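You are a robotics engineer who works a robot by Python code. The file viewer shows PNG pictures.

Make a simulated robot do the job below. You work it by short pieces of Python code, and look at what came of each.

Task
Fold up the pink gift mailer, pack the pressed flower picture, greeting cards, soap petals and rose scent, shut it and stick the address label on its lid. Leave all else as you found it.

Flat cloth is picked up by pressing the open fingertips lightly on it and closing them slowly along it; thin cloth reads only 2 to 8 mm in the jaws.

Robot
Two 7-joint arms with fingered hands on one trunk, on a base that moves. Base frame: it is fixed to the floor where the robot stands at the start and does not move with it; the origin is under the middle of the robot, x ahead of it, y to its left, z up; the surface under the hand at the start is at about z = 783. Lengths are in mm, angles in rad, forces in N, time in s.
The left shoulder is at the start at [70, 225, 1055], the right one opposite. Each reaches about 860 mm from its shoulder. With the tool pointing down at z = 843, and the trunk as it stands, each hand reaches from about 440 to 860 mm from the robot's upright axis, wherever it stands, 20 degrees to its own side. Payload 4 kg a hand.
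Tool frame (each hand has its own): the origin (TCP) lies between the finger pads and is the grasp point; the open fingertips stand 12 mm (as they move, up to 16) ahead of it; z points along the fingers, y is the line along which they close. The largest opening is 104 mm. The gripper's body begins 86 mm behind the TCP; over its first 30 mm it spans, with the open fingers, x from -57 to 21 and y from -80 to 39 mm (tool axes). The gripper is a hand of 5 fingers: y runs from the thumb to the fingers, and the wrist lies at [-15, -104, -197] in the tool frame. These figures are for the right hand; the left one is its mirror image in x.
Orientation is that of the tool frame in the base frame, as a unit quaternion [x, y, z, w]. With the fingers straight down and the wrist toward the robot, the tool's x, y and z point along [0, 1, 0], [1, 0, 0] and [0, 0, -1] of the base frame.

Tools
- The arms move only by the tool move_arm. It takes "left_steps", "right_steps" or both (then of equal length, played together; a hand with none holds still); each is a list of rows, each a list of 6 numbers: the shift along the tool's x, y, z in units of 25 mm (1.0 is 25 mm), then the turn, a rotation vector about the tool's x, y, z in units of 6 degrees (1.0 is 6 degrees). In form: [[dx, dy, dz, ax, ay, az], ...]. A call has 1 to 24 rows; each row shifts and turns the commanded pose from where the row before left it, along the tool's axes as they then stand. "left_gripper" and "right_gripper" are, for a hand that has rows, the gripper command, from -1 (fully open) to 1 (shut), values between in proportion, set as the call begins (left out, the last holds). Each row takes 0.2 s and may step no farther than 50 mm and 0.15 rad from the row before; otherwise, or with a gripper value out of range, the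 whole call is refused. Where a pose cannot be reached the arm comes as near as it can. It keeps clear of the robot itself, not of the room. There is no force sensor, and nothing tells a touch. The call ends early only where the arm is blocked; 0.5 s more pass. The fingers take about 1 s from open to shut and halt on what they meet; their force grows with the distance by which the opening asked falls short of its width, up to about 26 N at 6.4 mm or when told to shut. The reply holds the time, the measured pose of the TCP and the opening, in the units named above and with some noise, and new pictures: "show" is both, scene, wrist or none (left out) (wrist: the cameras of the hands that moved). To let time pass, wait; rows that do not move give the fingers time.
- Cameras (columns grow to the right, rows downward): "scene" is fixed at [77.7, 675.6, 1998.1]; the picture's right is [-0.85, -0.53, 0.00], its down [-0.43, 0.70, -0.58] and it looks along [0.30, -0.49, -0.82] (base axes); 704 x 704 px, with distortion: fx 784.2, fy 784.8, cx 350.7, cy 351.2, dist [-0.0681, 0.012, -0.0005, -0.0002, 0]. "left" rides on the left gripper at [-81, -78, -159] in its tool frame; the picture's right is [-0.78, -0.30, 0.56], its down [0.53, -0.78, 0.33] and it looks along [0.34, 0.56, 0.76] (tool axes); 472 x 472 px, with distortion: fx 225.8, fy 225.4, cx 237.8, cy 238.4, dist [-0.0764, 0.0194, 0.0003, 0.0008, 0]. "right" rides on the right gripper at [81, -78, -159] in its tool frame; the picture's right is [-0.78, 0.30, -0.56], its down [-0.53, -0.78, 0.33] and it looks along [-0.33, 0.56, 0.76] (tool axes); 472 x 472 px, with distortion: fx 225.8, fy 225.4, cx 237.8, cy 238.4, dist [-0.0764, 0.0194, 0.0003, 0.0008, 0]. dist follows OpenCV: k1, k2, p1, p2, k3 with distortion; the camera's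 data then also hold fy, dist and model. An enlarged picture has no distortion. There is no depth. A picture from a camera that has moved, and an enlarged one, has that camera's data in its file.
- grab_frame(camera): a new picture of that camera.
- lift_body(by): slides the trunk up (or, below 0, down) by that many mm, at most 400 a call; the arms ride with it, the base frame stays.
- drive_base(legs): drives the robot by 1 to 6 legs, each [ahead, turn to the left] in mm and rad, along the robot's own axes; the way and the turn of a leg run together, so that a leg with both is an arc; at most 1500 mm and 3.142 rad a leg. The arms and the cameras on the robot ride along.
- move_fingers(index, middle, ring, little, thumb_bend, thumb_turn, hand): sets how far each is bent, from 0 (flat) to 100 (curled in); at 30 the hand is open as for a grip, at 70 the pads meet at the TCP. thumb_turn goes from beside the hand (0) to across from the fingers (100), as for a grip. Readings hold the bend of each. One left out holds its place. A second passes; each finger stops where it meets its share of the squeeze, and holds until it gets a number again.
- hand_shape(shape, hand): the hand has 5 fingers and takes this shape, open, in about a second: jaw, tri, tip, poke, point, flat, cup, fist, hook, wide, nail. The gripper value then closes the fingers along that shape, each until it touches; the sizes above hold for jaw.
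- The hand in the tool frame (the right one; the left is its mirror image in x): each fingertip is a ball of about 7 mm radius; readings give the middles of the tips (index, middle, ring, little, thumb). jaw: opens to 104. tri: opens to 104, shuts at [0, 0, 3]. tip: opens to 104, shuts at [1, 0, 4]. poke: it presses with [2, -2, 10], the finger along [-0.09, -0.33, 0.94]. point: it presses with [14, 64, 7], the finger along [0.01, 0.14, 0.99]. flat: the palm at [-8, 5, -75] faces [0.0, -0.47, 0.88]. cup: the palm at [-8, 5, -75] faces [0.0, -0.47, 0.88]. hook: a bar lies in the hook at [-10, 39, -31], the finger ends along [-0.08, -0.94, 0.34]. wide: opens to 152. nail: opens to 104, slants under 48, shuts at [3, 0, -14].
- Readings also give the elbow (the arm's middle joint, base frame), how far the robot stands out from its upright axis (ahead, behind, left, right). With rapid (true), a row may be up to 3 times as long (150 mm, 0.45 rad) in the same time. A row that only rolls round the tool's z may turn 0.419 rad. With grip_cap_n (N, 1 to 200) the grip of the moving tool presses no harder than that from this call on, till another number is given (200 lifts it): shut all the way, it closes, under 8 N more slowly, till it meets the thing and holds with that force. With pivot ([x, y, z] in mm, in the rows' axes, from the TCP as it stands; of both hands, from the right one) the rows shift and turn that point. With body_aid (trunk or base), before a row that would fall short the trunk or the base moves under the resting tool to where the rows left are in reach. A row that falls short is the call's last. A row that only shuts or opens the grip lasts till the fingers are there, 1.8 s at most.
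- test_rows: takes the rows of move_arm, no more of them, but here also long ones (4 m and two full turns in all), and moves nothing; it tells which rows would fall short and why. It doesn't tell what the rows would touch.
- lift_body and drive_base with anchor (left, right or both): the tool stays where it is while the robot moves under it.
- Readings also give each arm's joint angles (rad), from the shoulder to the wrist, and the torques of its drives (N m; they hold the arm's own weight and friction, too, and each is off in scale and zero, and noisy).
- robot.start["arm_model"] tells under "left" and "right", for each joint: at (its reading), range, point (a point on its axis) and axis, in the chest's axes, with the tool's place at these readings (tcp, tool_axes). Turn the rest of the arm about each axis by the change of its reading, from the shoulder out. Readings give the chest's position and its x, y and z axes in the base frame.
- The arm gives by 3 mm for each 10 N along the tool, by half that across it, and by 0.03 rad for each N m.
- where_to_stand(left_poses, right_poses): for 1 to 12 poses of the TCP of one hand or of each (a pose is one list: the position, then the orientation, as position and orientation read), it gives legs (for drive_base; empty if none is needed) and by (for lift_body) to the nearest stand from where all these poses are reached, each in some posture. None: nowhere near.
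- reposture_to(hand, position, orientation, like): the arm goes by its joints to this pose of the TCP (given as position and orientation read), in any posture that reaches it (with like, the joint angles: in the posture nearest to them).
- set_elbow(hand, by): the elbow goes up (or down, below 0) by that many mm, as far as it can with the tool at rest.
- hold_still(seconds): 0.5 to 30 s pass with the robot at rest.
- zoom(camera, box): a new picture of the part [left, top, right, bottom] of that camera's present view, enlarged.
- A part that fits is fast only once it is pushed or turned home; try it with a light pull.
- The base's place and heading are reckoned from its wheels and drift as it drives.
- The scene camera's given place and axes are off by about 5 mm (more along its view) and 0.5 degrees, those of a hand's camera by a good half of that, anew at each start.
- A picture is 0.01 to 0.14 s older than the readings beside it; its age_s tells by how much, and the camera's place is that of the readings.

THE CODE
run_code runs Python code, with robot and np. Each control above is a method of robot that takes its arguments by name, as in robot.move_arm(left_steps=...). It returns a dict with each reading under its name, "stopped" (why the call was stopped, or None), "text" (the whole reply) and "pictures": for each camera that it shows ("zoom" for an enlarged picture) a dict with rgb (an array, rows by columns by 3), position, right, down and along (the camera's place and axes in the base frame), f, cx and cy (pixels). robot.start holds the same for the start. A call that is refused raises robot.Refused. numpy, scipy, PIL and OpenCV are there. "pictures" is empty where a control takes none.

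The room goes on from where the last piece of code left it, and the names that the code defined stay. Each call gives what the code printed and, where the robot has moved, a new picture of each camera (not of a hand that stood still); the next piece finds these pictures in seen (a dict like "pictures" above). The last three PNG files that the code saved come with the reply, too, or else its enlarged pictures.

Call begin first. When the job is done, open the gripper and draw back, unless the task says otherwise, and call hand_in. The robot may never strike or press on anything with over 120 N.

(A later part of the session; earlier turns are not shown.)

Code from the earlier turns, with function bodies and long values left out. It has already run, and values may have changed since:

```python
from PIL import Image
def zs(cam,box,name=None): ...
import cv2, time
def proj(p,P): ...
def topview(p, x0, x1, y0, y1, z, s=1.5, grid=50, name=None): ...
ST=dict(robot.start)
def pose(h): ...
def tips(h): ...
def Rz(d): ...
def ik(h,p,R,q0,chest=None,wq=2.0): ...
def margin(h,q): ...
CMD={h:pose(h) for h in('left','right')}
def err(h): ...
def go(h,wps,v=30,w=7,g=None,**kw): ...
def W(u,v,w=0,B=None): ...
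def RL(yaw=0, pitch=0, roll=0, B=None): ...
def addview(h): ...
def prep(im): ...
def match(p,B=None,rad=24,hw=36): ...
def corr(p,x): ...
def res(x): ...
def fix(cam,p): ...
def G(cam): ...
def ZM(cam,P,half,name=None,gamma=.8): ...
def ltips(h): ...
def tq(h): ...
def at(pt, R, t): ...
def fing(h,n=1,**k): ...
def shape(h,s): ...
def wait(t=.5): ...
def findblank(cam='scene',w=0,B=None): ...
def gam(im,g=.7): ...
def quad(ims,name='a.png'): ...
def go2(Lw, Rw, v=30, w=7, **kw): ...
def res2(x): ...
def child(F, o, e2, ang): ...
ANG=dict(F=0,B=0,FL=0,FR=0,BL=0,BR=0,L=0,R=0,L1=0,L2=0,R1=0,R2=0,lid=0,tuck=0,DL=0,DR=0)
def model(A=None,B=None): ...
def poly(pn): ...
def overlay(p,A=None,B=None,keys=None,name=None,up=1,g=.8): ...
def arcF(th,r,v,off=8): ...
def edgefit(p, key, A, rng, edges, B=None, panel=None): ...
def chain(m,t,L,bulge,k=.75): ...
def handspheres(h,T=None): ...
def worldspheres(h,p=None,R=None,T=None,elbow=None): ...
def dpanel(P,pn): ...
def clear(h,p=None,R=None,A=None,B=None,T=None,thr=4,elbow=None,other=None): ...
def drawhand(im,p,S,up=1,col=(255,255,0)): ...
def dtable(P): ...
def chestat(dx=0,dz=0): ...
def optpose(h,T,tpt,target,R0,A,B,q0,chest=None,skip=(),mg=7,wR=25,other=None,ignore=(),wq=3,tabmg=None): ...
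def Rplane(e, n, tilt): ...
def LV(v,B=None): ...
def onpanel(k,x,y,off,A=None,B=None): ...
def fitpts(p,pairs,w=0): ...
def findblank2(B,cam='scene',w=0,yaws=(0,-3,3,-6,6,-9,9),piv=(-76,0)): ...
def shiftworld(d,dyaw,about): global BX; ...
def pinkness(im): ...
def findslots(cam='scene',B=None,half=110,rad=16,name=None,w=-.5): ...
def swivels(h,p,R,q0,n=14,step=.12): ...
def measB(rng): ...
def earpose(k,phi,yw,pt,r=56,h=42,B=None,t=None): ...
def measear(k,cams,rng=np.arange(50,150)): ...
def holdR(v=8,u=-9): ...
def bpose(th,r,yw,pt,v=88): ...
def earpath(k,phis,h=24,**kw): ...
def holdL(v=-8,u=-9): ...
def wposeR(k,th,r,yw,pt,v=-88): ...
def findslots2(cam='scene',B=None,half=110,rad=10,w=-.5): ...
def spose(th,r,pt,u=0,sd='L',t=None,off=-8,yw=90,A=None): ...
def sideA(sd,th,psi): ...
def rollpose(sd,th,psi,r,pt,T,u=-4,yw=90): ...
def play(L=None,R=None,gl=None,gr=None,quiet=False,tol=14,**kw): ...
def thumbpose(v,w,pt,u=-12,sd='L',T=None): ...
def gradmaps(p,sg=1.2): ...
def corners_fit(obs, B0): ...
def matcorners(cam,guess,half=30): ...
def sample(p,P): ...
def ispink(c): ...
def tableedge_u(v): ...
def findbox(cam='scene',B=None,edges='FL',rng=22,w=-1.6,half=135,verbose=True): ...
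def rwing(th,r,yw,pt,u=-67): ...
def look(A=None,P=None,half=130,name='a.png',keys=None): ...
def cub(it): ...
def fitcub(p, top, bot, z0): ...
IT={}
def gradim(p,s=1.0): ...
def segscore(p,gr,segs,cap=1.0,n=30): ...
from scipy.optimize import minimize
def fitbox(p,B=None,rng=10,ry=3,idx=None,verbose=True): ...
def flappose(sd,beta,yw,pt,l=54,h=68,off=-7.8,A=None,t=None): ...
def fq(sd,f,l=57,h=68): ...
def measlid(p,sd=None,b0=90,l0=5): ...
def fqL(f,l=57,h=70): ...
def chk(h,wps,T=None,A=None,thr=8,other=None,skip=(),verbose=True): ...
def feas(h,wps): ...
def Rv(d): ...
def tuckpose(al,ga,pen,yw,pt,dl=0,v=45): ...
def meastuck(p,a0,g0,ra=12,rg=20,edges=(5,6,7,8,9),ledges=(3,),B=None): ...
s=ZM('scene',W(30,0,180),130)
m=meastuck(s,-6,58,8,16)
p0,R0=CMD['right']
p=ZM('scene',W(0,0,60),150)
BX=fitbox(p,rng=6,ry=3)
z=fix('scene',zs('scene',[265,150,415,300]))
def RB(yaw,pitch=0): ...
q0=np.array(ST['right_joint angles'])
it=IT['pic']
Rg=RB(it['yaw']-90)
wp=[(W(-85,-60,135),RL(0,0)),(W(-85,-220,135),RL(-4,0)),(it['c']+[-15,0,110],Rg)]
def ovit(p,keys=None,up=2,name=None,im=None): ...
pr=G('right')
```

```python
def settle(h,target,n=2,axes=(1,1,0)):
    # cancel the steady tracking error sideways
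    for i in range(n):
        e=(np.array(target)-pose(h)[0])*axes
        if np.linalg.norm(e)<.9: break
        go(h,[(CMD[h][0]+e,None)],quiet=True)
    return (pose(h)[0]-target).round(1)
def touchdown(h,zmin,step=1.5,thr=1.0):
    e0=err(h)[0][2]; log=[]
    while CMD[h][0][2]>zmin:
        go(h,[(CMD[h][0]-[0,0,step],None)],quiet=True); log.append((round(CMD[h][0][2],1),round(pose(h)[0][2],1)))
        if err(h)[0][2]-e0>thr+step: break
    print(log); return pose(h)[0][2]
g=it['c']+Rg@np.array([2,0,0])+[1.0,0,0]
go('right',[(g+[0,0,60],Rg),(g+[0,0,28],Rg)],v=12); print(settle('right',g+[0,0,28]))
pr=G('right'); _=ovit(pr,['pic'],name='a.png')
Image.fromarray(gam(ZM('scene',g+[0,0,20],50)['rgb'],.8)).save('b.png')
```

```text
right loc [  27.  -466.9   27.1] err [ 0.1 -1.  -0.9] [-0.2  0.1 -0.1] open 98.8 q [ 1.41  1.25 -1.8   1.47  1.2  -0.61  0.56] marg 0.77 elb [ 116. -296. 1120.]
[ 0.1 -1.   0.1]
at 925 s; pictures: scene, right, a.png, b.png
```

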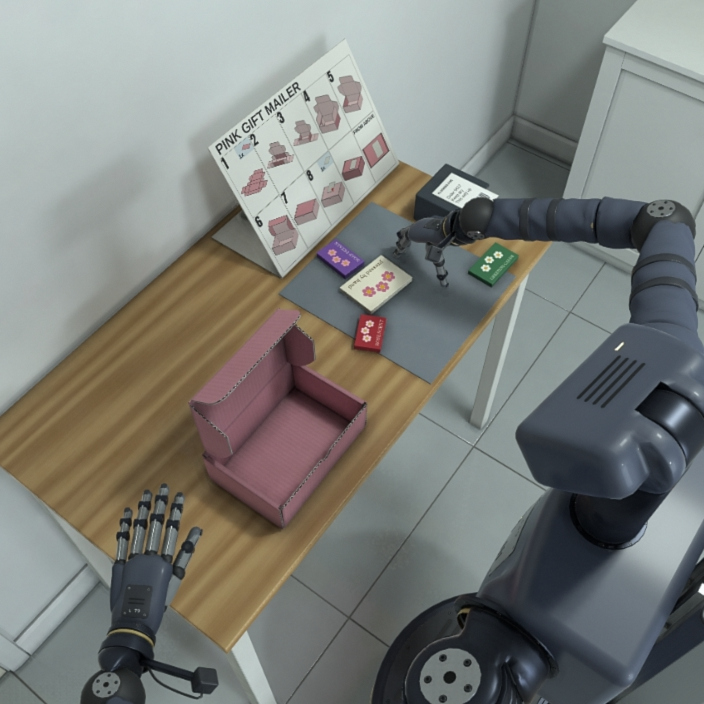

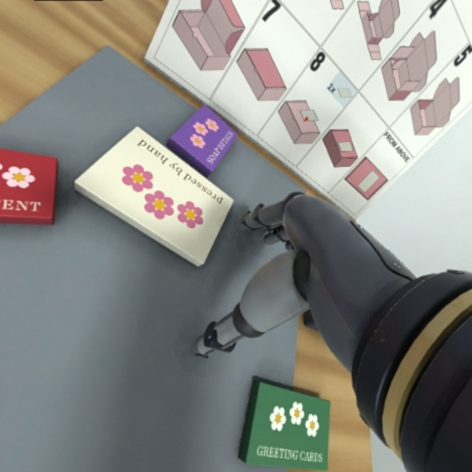

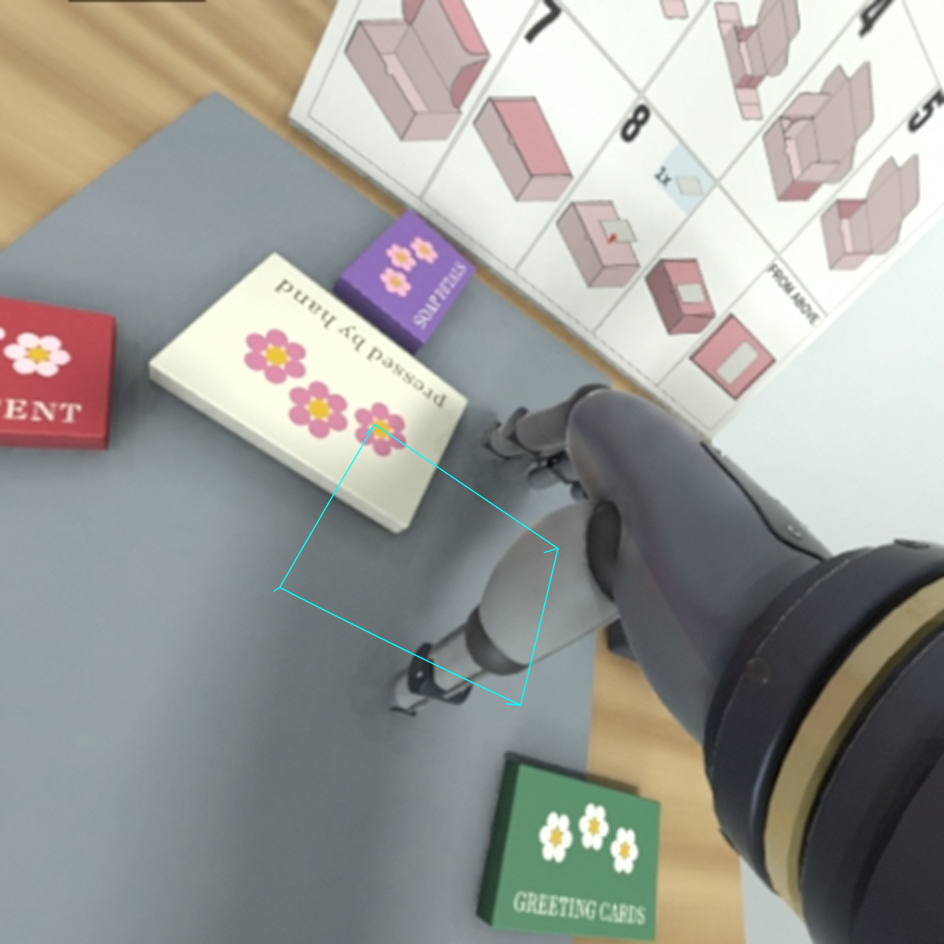

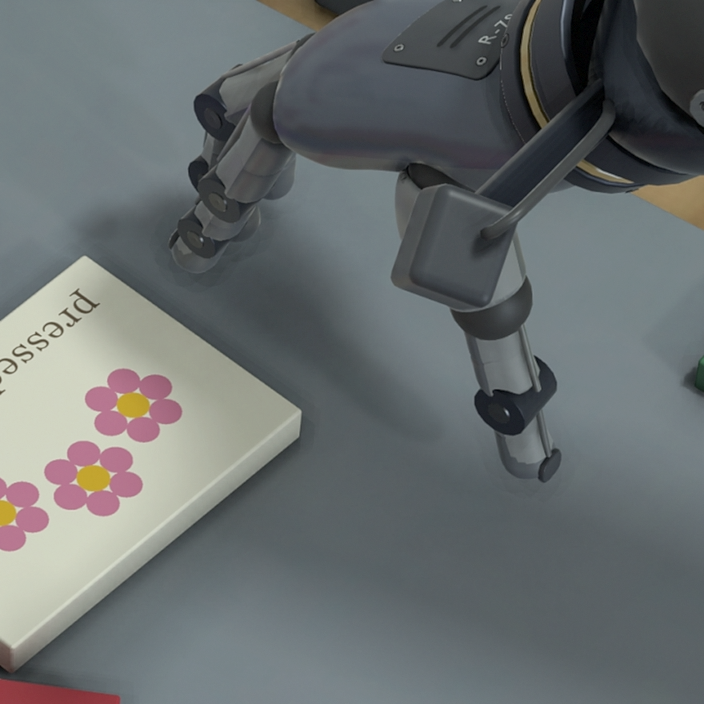

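```python
go('right',[(g+[-30,-20,120],Rg)],v=14)
pr=G('right'); _=ovit(pr,name='a.png')
zz=fix('scene',zs('scene',[376-45,284-45,376+45,284+45])); Image.fromarray(gam(zz['rgb'],.8)).save('b.png')
zs2=fix('scene',zs('scene',[280,150,560,430])); _=ovit(zs2,up=1,name='c.png')
```

```text
right loc [  -1.9 -489.2  122.2] err [-0.  -1.7  2.2] [-0.2  0.1 -0.1] open 98.8 q [ 1.54  1.41 -1.68  1.59  1.32 -0.83  0.4 ] marg 0.89 elb [  70. -303. 1144.]
at 927 s; pictures: scene, right, a.png, b.png, c.png
```

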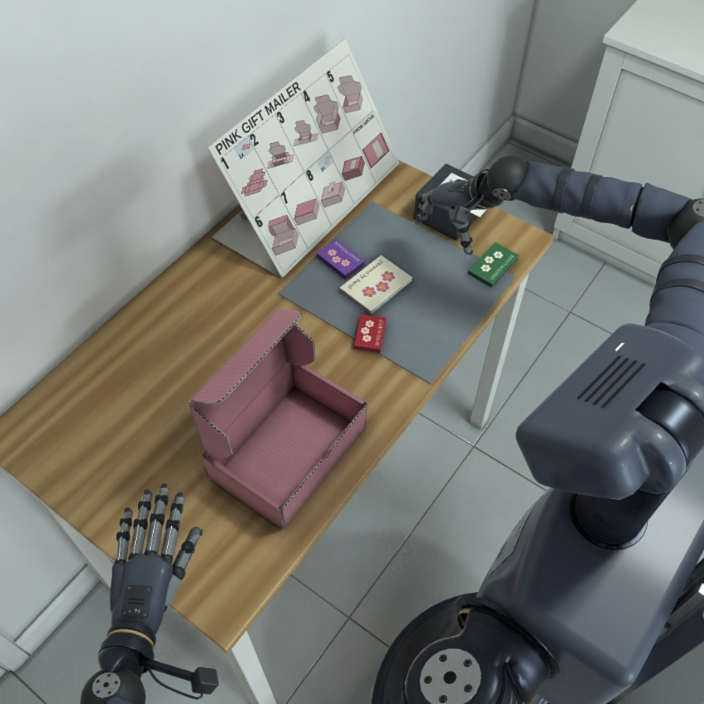

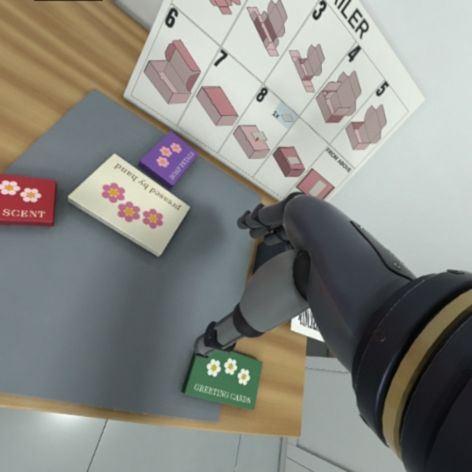

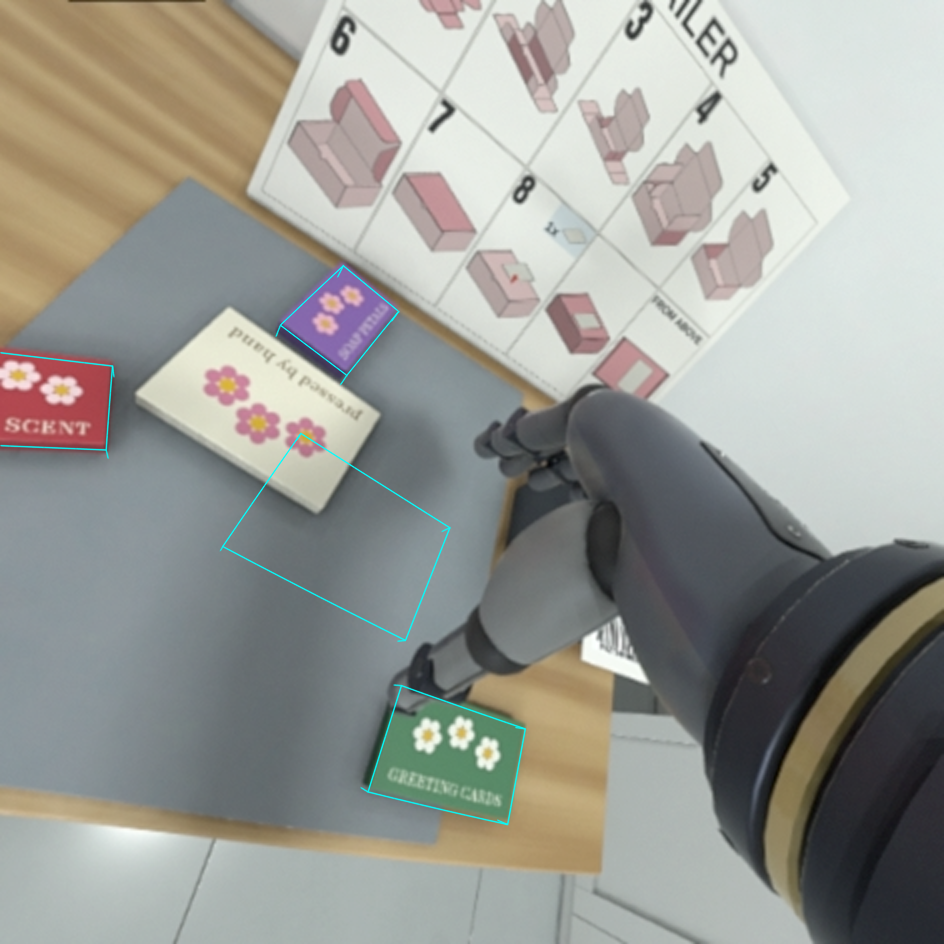

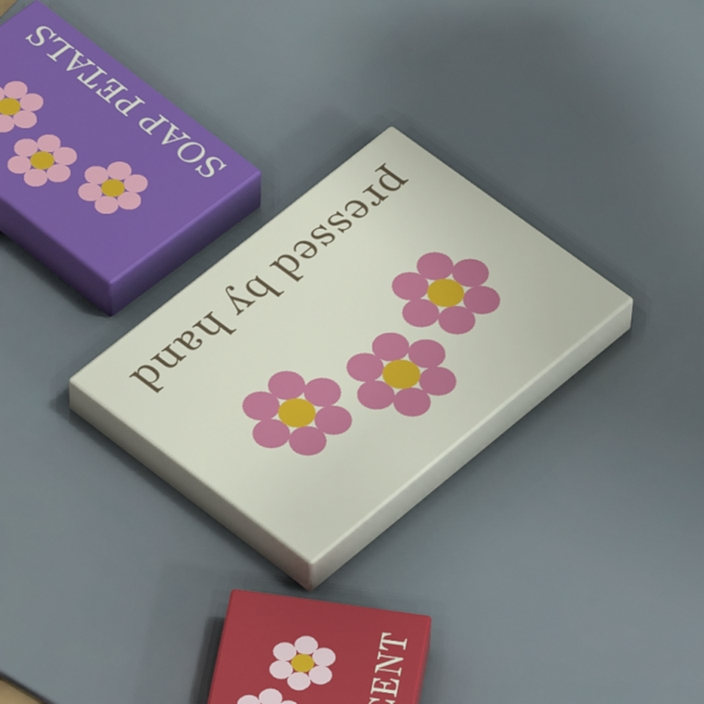

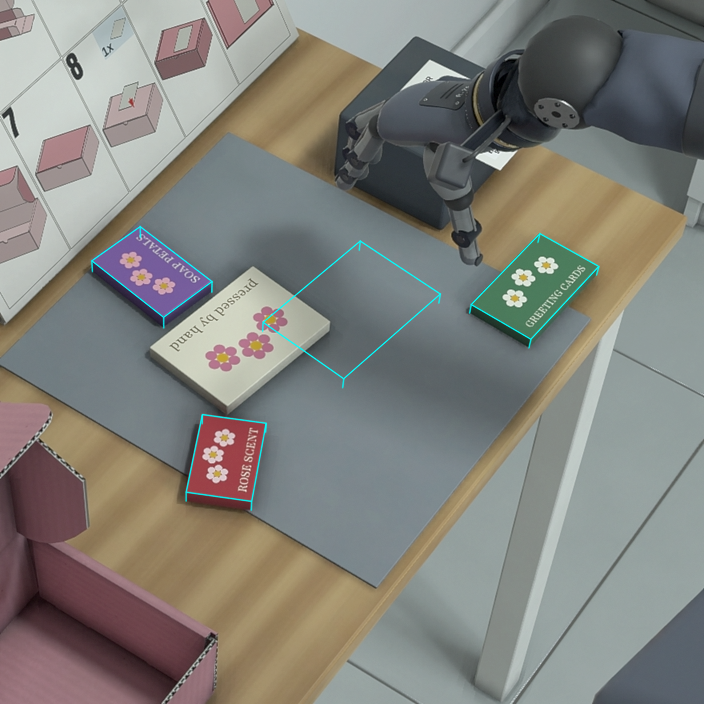

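```python
IT['pic'],e=fitcub(zz,np.array([(391,125),(635,298),(314,563),(69,381)],float),{1:(632,326),2:(312,592),3:(70,410)},782.)
it=IT['pic']; print({a:np.round(b,1) for a,b in it.items()},e)
play(R=[CMD['right']]*5,gr=.1,quiet=True); print(ST['right_opening'],ST['right_fingertips'])
Rg=RB(it['yaw']-90); g=it['c']+Rg@np.array([2,0,0])
go('right',[(g+[0,0,100],Rg)],v=18,quiet=True)
go('right',[(g+[0,0,40],Rg)],v=12)
pr=G('right'); _=ovit(pr,name='a.png')
```

```text
{'c': array([ 569. , -212.8,  782. ]), 'yaw': np.float64(77.9), 'L': np.float64(120.2), 'W': np.float64(84.7), 'H': np.float64(11.5)} 0.8631720849346038
44.2 [[5.5, 29.4, 4.1], [-10.7, 30.6, 3.8], [-27.1, 31.2, 0.5], [-43.1, 34.1, -12.1], [-0.3, -31.8, 3.1]]
right loc [  84.2 -392.3   40.1] err [ 0.7 -0.8  0.1] [-0.   0.4  0.2] open 44.2 q [ 1.43  1.04 -1.77  1.41  1.1  -0.71  0.76] marg 0.79 elb [ 177. -269. 1121.]
at 933 s; pictures: scene, right, a.png
```

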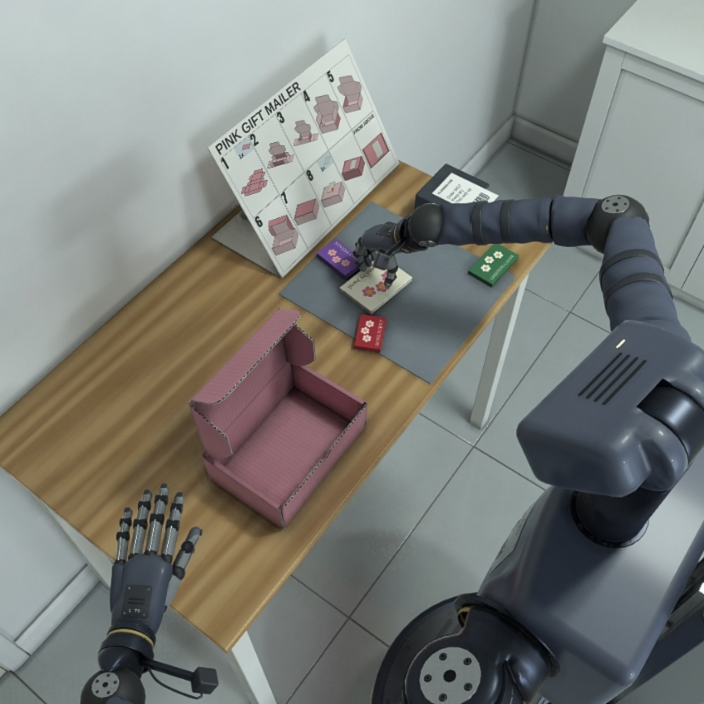

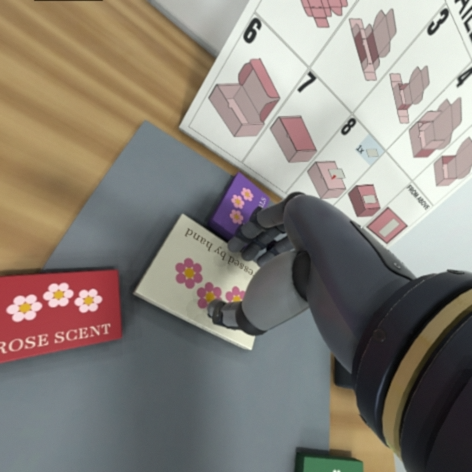

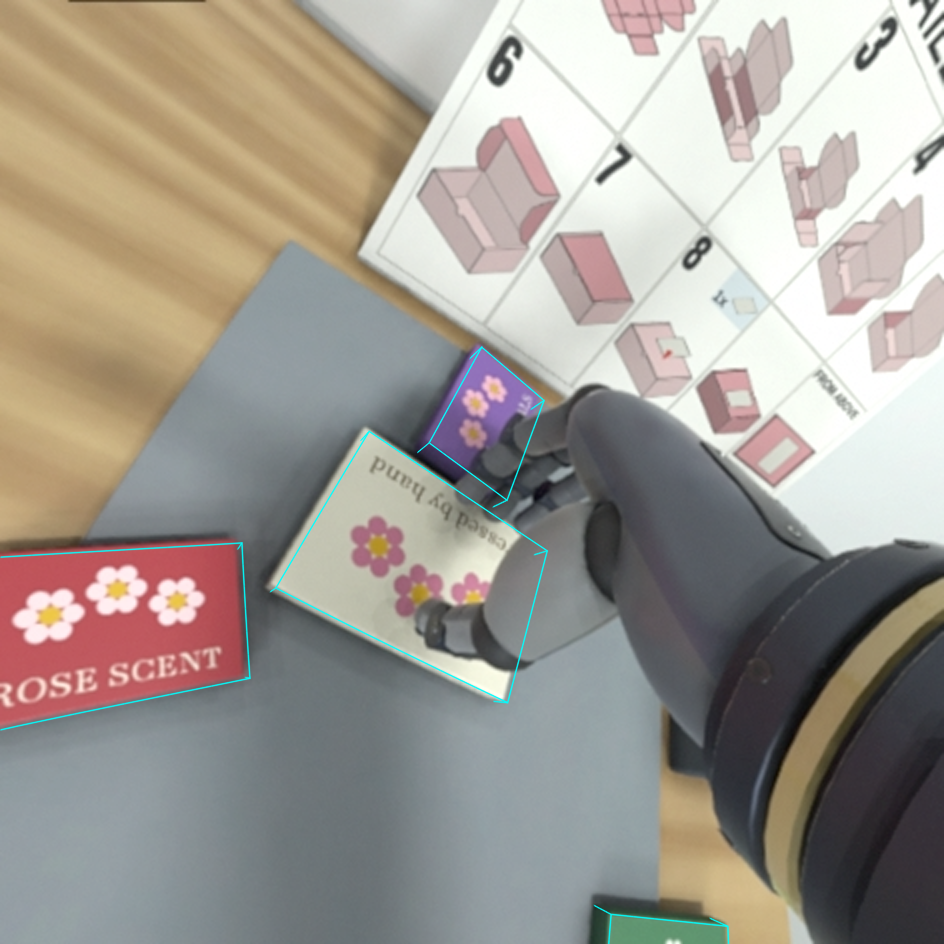

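```python
go('right',[(g+[0,0,29],Rg)],v=6,quiet=True)
z=touchdown('right',782+18,step=1.5,thr=1.5)
p0=CMD['right'][0].copy()
go('right',[(p0+[-4,-28,0],None),(p0+[-45,-58,0],None)],v=6)
go('right',[(CMD['right'][0]+[0,0,15],None)],v=5,quiet=True); go('right',[(CMD['right'][0]+[-10,-10,70],None)],v=14,quiet=True)
def fititem(k,p,it0=None,rng=8,ry=6,verbose=True,edges=((0,1),(1,2),(2,3),(3,0))):
    it0=dict(it0 or IT[k]); mm=p['f']/np.linalg.norm(it0['c']-p['position'])
    mk=lambda x:{**it0,'c':it0['c']+[x[0],x[1],0],'yaw':it0['yaw']+x[2]}
    def sc(x,gr):
        C=cub(mk(x)); return segscore(p,gr,[(C[a]+(C[b]-C[a])*.06,C[b]+(C[a]-C[b])*.06) for a,b in edges],cap=1.5,n=20)
    gr=gradim(p,max(1,1.3*mm)); x=np.array(max(((sc((a,b,c),gr).sum(),(a,b,c)) for a in np.arange(-rng,rng+1,2.) for b in np.arange(-rng,rng+1,2.) for c in np.arange(-ry,ry+.1,2.)))[1])
    gr=gradim(p,max(.9,.6*mm)); x=minimize(lambda x:-sc(x,gr).sum(),x,method='Nelder-Mead',options=dict(initial_simplex=x+np.array([[0,0,0],[.7,0,0],[0,.7,0],[0,0,.7]]),xatol=.05,fatol=1e-3)).x
    o=mk(x)
    if verbose: print(k,'shift',x.round(1),o['c'].round(1),round(o['yaw'],1),sc(x,gr).round(1))
    return o
pr=G('right'); IT['pic']=fititem('pic',pr,{**it,'c':it['c']+[-45,-58,0]},rng=12,ry=10); _=ovit(pr,name='a.png')
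```

```text
[(np.float64(809.5), np.float64(811.0)), (np.float64(808.0), np.float64(807.5)), (np.float64(806.5), np.float64(807.3)), (np.float64(805.0), np.float64(807.2)), (np.float64(803.5), np.float64(806.9))]
right loc [  42.7 -452.8   23.8] err [ 0.9 -0.9  2.3] [-0.  -0.2  0.2] open 47.0 q [ 1.37  1.2  -1.76  1.44  1.16 -0.61  0.62] marg 0.81 elb [ 134. -289. 1116.]
pic shift [13.6 -9.3 -1.5] [ 537.6 -280.1  782. ] 76.4 [0.3 0.3 0.3 0.3]
at 942 s; pictures: scene, right, a.png
```

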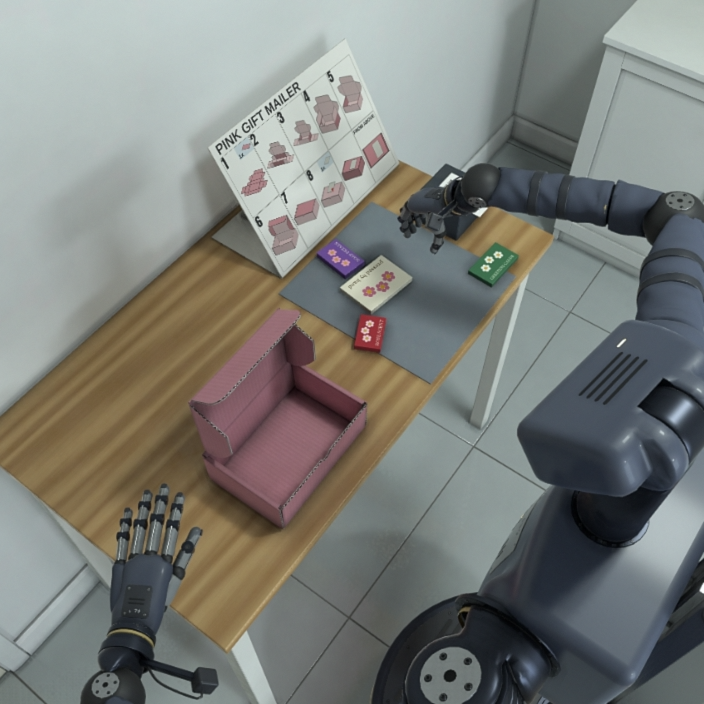

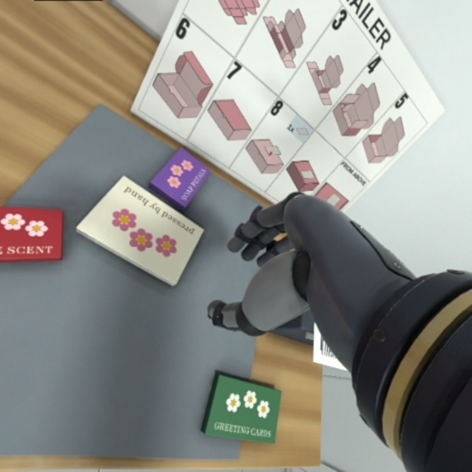

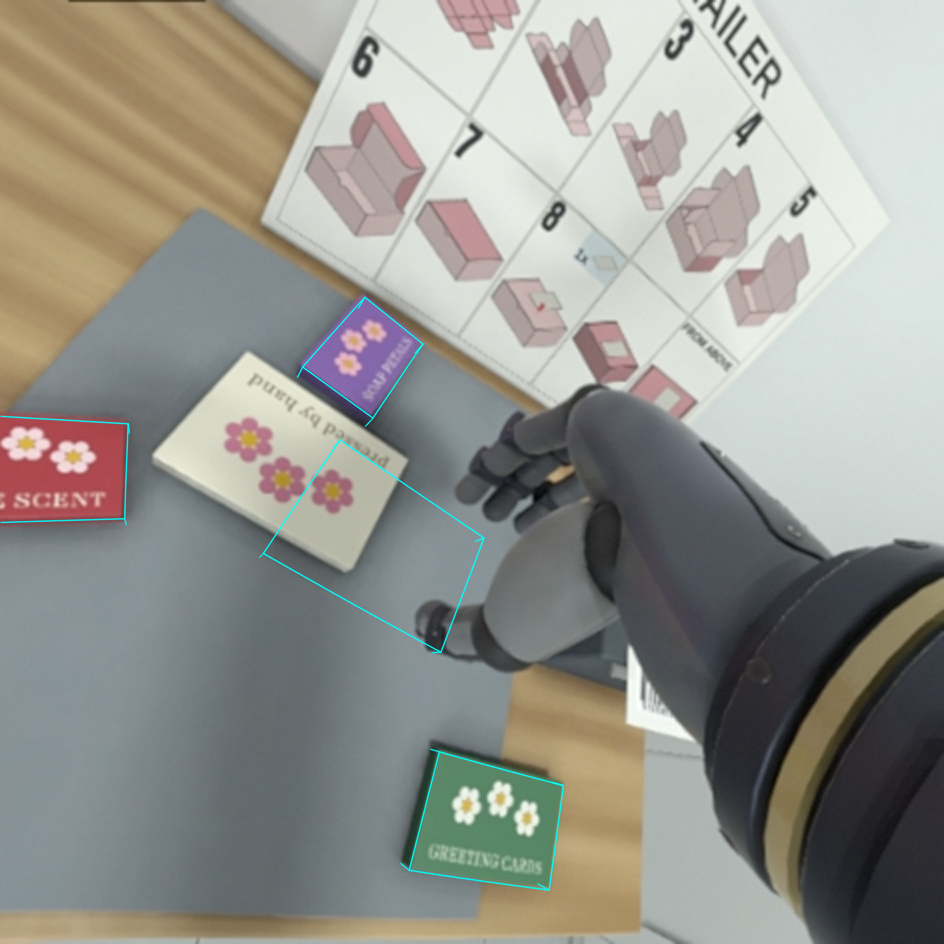

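```python
IT['pic']=it; IT['pic']=fititem('pic',pr,it,rng=4,ry=2); it=IT['pic']
shape('right','poke'); print(ST['right_fingertips'])
tk=np.array(ST['right_fingertips'][0]); ax=Rz(it['yaw'])[:,0]
Rg=RB(it['yaw']-90); s0=it['c']+ax*(60+7+7); s0[2]=783.8+7+1.8
go('right',[(at(s0+[0,0,80],Rg,tk),Rg)],v=20,quiet=True); go('right',[(at(s0+[0,0,20],Rg,tk),Rg)],v=12)
print(tips('right').round(1),s0.round(1))
pr=G('right'); _=ovit(pr,name='a.png')
```

```text
pic shift [-0.   1.7 -0.5] [ 569.  -211.1  782. ] 77.3 [1.4 1.4 1.4 1.2]
[[2.3, 5.1, 4.4], [-8.3, -2.8, -42.5], [-24.7, -6.6, -51.5], [-39.5, -9.0, -54.1], [10.1, 1.1, -39.0]]
right loc [  88.  -320.2   37.4] err [-1.9  0.1  2.4] [0.  0.2 0.3] open 0.0 q [ 1.42  0.96 -1.74  1.52  0.94 -0.83  0.99] marg 0.82 elb [ 204. -254. 1109.]
[[ 579.6 -138.3  816. ]
 [ 572.5 -147.6  866.5]
 [ 566.4 -162.6  874.1]
 [ 562.8 -174.6  880.1]
 [ 576.4 -133.4  860.6]] [ 585.2 -138.9  792.6]
at 947 s; pictures: scene, right, a.png
```

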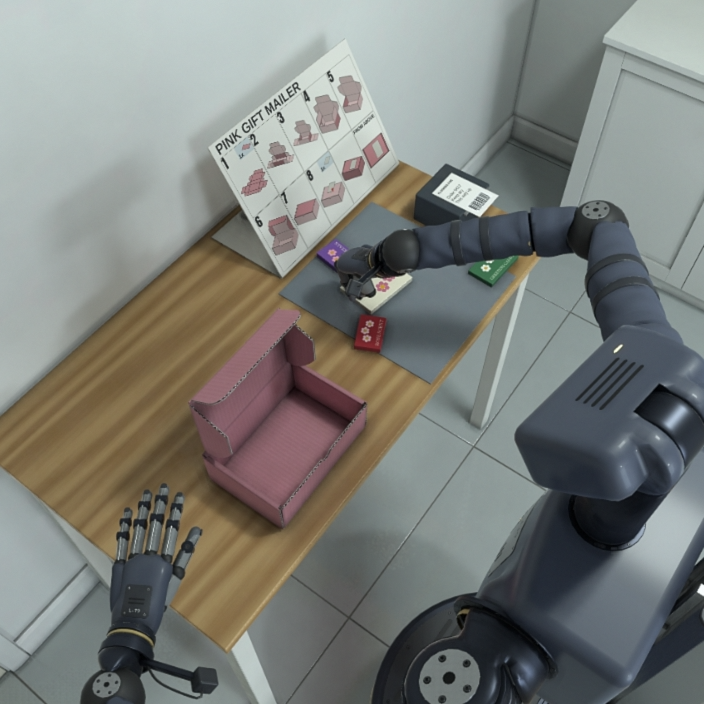

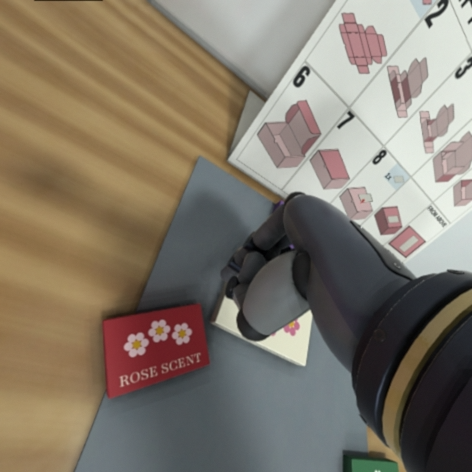

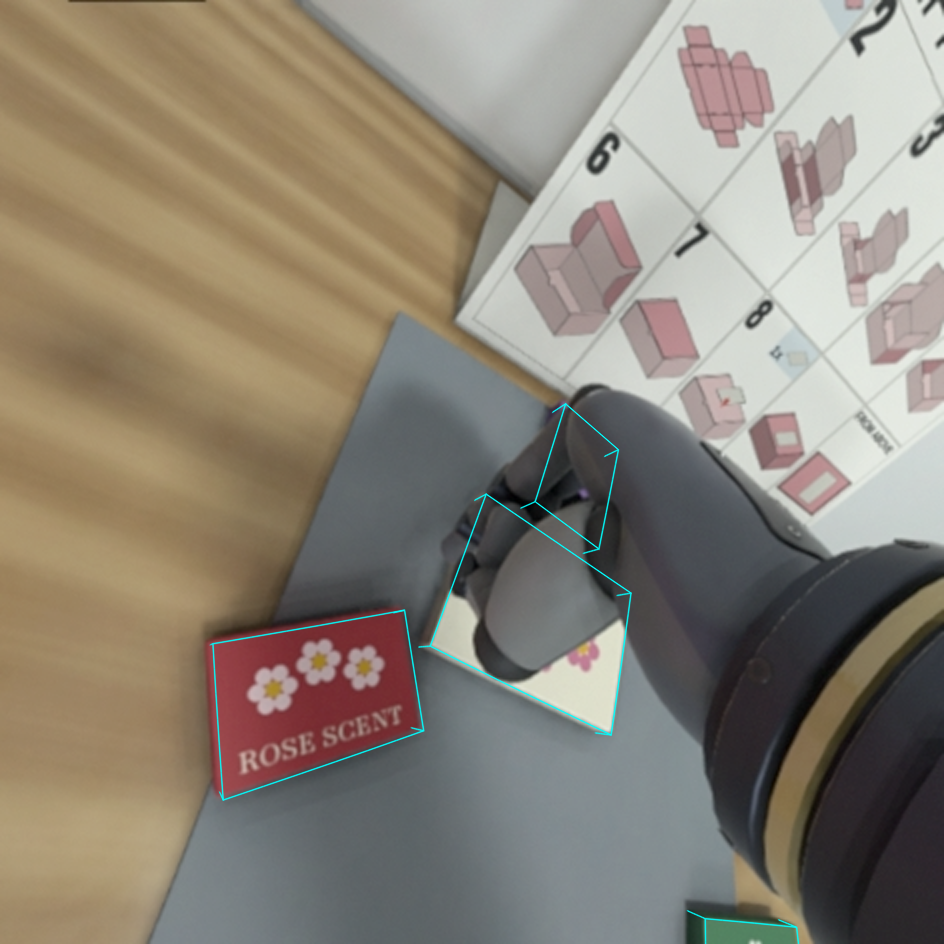

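```python
tk=np.array(ST['right_fingertips'][0]); print(tk)
go('right',[(at(s0+[0,0,8],Rg,tk),Rg)],v=6,quiet=True); print(settle('right',at(s0+[0,0,8],Rg,tk)))
go('right',[(CMD['right'][0]+[0,0,s0[2]-tips('right')[0][2]],None)],v=4,quiet=True); print(tips('right')[0].round(1))
p0=CMD['right'][0].copy()
go('right',[(p0-ax*40,None)],v=5); print(tips('right')[0].round(1))
s=ZM('scene',it['c']-ax*30,60,'b.png')
```

```text
[1.9 1.4 3.4]
[ 0.3 -0.8  1.1]
[ 585.9 -141.4  791.5]
right loc [  86.6 -359.7   14.5] err [-0.7  0.5  1.6] [0.  0.2 0.2] open 0.0 q [ 1.36  0.99 -1.73  1.44  0.98 -0.74  0.89] marg 0.83 elb [ 191. -263. 1101.]
[ 574.7 -177.   794.2]
at 952 s; pictures: scene, right, b.png
```

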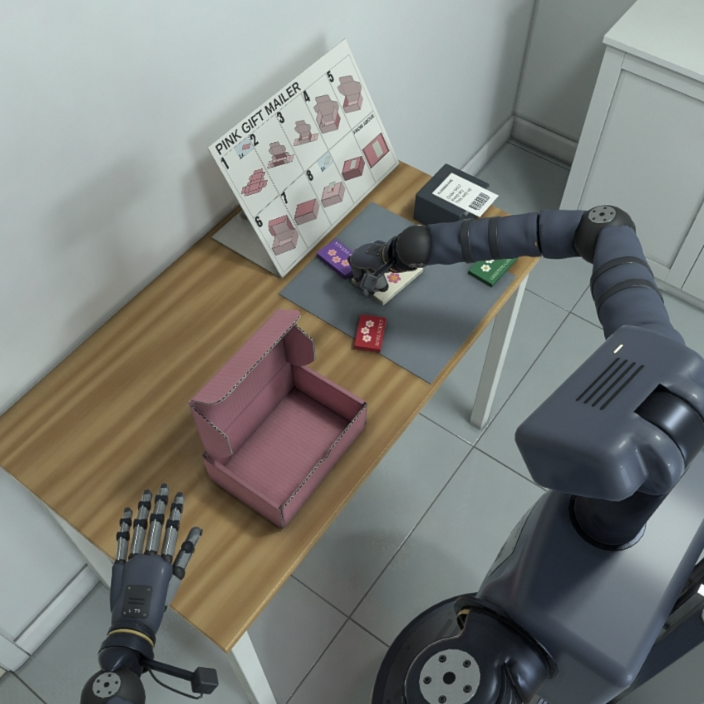

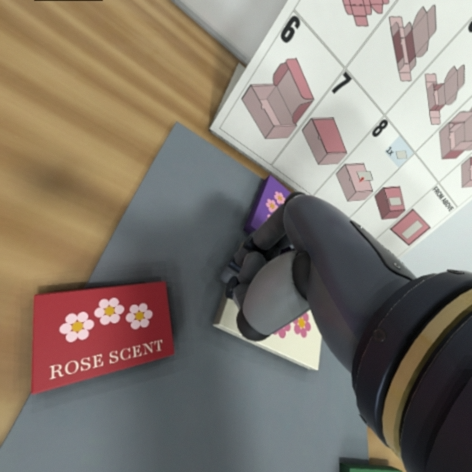

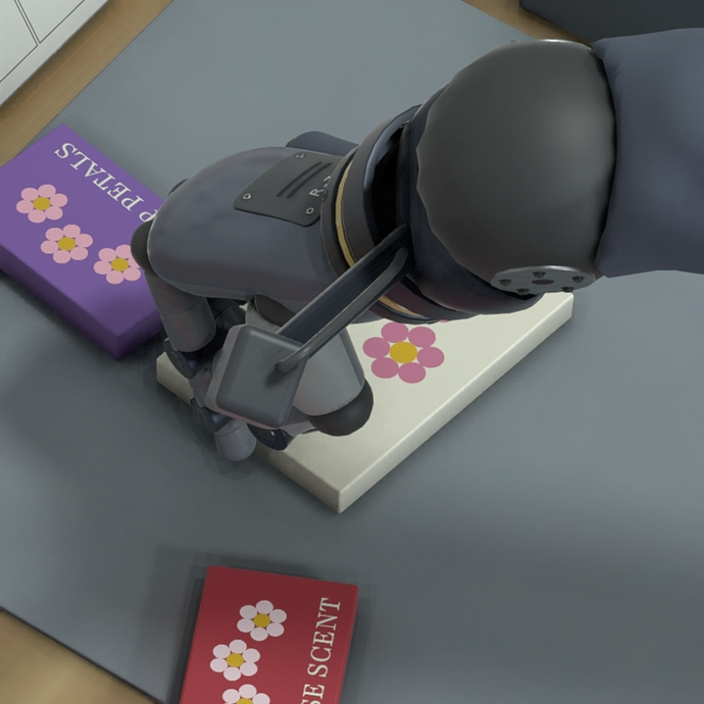

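```python
go('right',[(p0-ax*80+[0,0,-1],None)],v=5); print(tips('right')[0].round(1))
go('right',[(CMD['right'][0]+ax*6+[0,0,5],None),(CMD['right'][0]+ax*6+[0,0,50],None)],v=10,quiet=True)
c_est=it['c']-ax*71
go('right',[(c_est+[-10,0,105],Rg)],v=16,quiet=True)
shape('right','jaw'); play(R=[CMD['right']]*4,gr=-1,quiet=True)
pr=G('right'); IT['pic']=fititem('pic',pr,{**it,'c':c_est},rng=10,ry=12); it=IT['pic']; _=ovit(pr,name='a.png')
```

```text
right loc [  80.8 -400.8   13.8] err [-0.  -1.2  1.9] [0.  0.2 0.2] open 0.0 q [ 1.37  1.04 -1.74  1.38  1.07 -0.67  0.77] marg 0.82 elb [ 178. -268. 1106.]
[ 564.9 -217.2  793.8]
pic shift [ 0.1 -0.8  1.3] [ 553.5 -281.2  782. ] 78.6 [1.5 1.4 1.1 1.2]
at 959 s; pictures: scene, right, a.png
```

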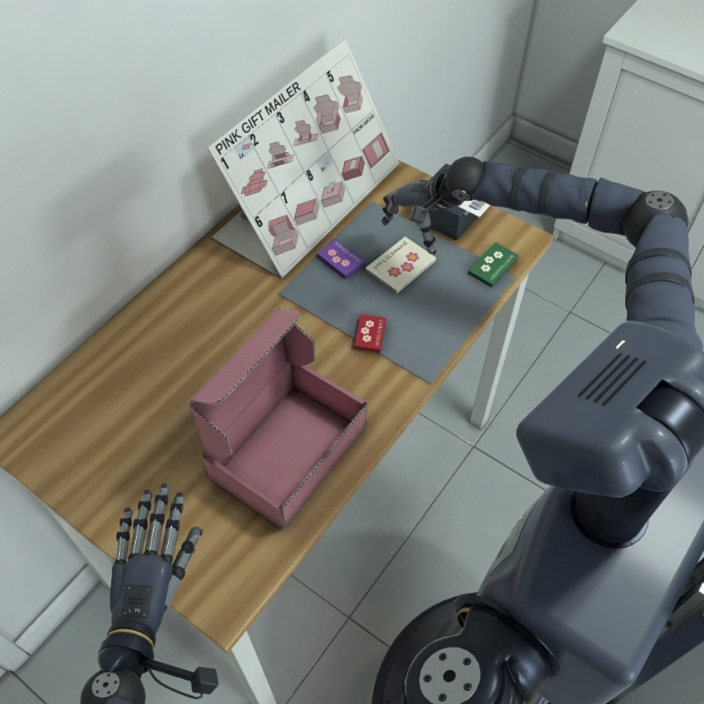

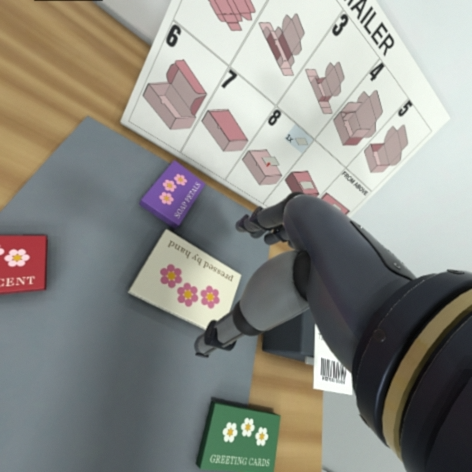

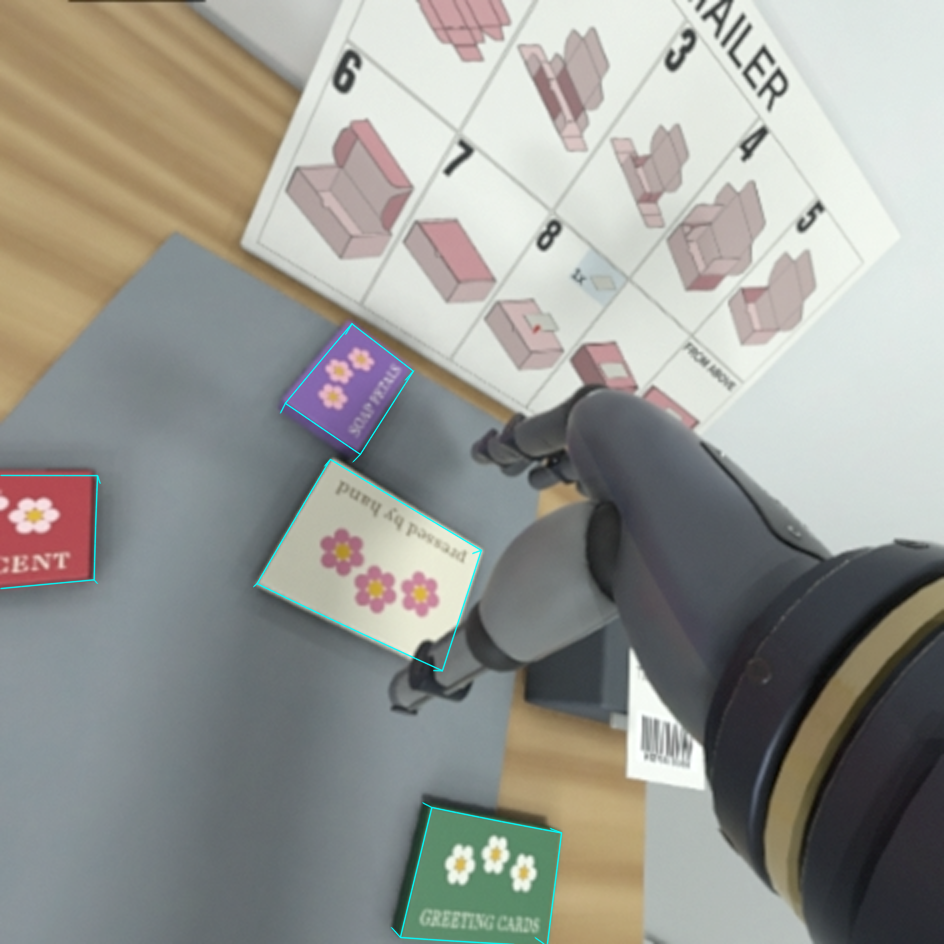

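```python
PLAB1=pr
Rg=RB(it['yaw']-90); g=it['c']+Rg@np.array([3,0,0])
go('right',[(g+[0,0,60],Rg),(g+[0,0,30],Rg)],v=12); print(settle('right',g+[0,0,30])); print(ST['right_fingertips'],ST['right_opening'])
pr=G('right'); o=fititem('pic',pr,it,rng=4,ry=2,edges=((0,1),(1,2),(3,0))); _=ovit(pr,['pic'],name='a.png')
```

```text
right loc [  72.7 -459.9   32.6] err [ 0.8 -0.3  2.6] [-0.3  0.2 -0.2] open 103.1 q [ 1.33  1.12 -1.66  1.3   1.25 -0.65  0.48] marg 0.9 elb [ 156. -280. 1109.]
[ 0.8 -0.3  2.6]
[[6.3, 54.5, 4.4], [-11.0, 58.8, 3.9], [-27.4, 60.7, 0.1], [-42.9, 56.8, -18.8], [0.6, -59.3, 1.8]] 103.1
pic shift [ 0.4  1.2 -0.2] [ 553.9 -280.   782. ] 78.4 [1.5 1.  1. ]
at 961 s; pictures: scene, right, a.png
```

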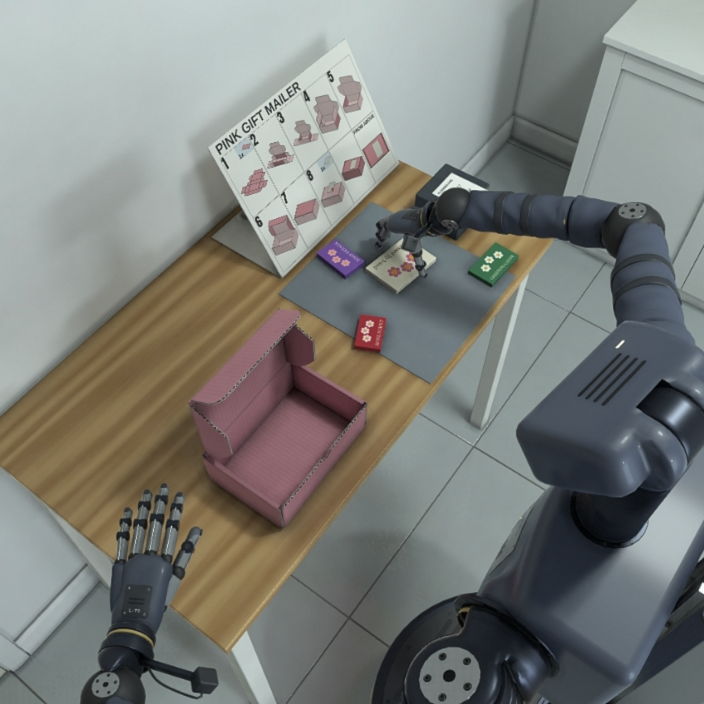

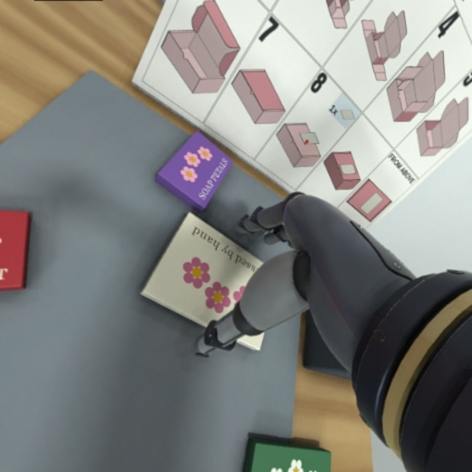

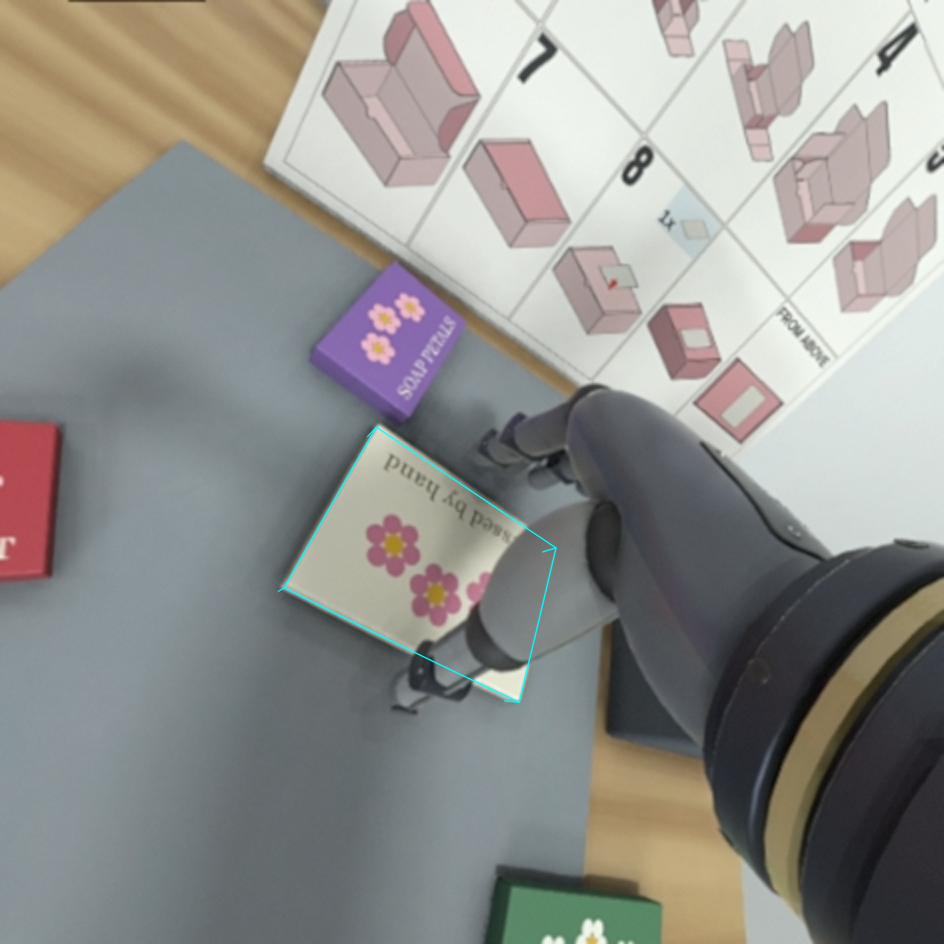

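```python
go('right',[(CMD['right'][0]+Rg@np.array([0,1.2,0])+[0,0,-15],None)],v=5,quiet=True)
z=touchdown('right',790,step=1.5,thr=.8)
go('right',[(CMD['right'][0]+[0,0,2],None)],quiet=True); print(pose('right')[0].round(1),CMD['right'][0].round(1))
play(R=[CMD['right']]*8,gr=1,grip_cap_n=12,quiet=True); print(ST['right_opening'],ST['right_fingertips'],pose('right')[0].round(1))
go('right',[(CMD['right'][0]+[0,0,25],None)],v=5); print(ST['right_opening'])
pr=G('right'); Image.fromarray(gam(ZM('scene',g+[0,0,30],55)['rgb'],.8)).save('b.png')
```

```text
[(np.float64(795.5), np.float64(797.0)), (np.float64(794.0), np.float64(796.3)), (np.float64(792.5), np.float64(795.8)), (np.float64(791.0), np.float64(795.4)), (np.float64(789.5), np.float64(793.2))]
[ 554.  -278.5  793.7] [ 555.3 -278.5  791.5]
82.3 [[5.6, 51.1, 5.0], [-11.1, 49.7, 3.6], [-28.4, 49.7, 0.0], [-41.8, 47.6, -14.3], [1.5, -44.9, 2.5]] [ 554.  -278.6  793.6]
right loc [  72.1 -459.2   35.2] err [-1.   0.7  0.7] [-0.2  0.  -0.2] open 82.5 q [ 1.38  1.12 -1.73  1.3   1.27 -0.64  0.49] marg 0.84 elb [ 156. -279. 1117.]
82.5
at 970 s; pictures: scene, right, b.png
```

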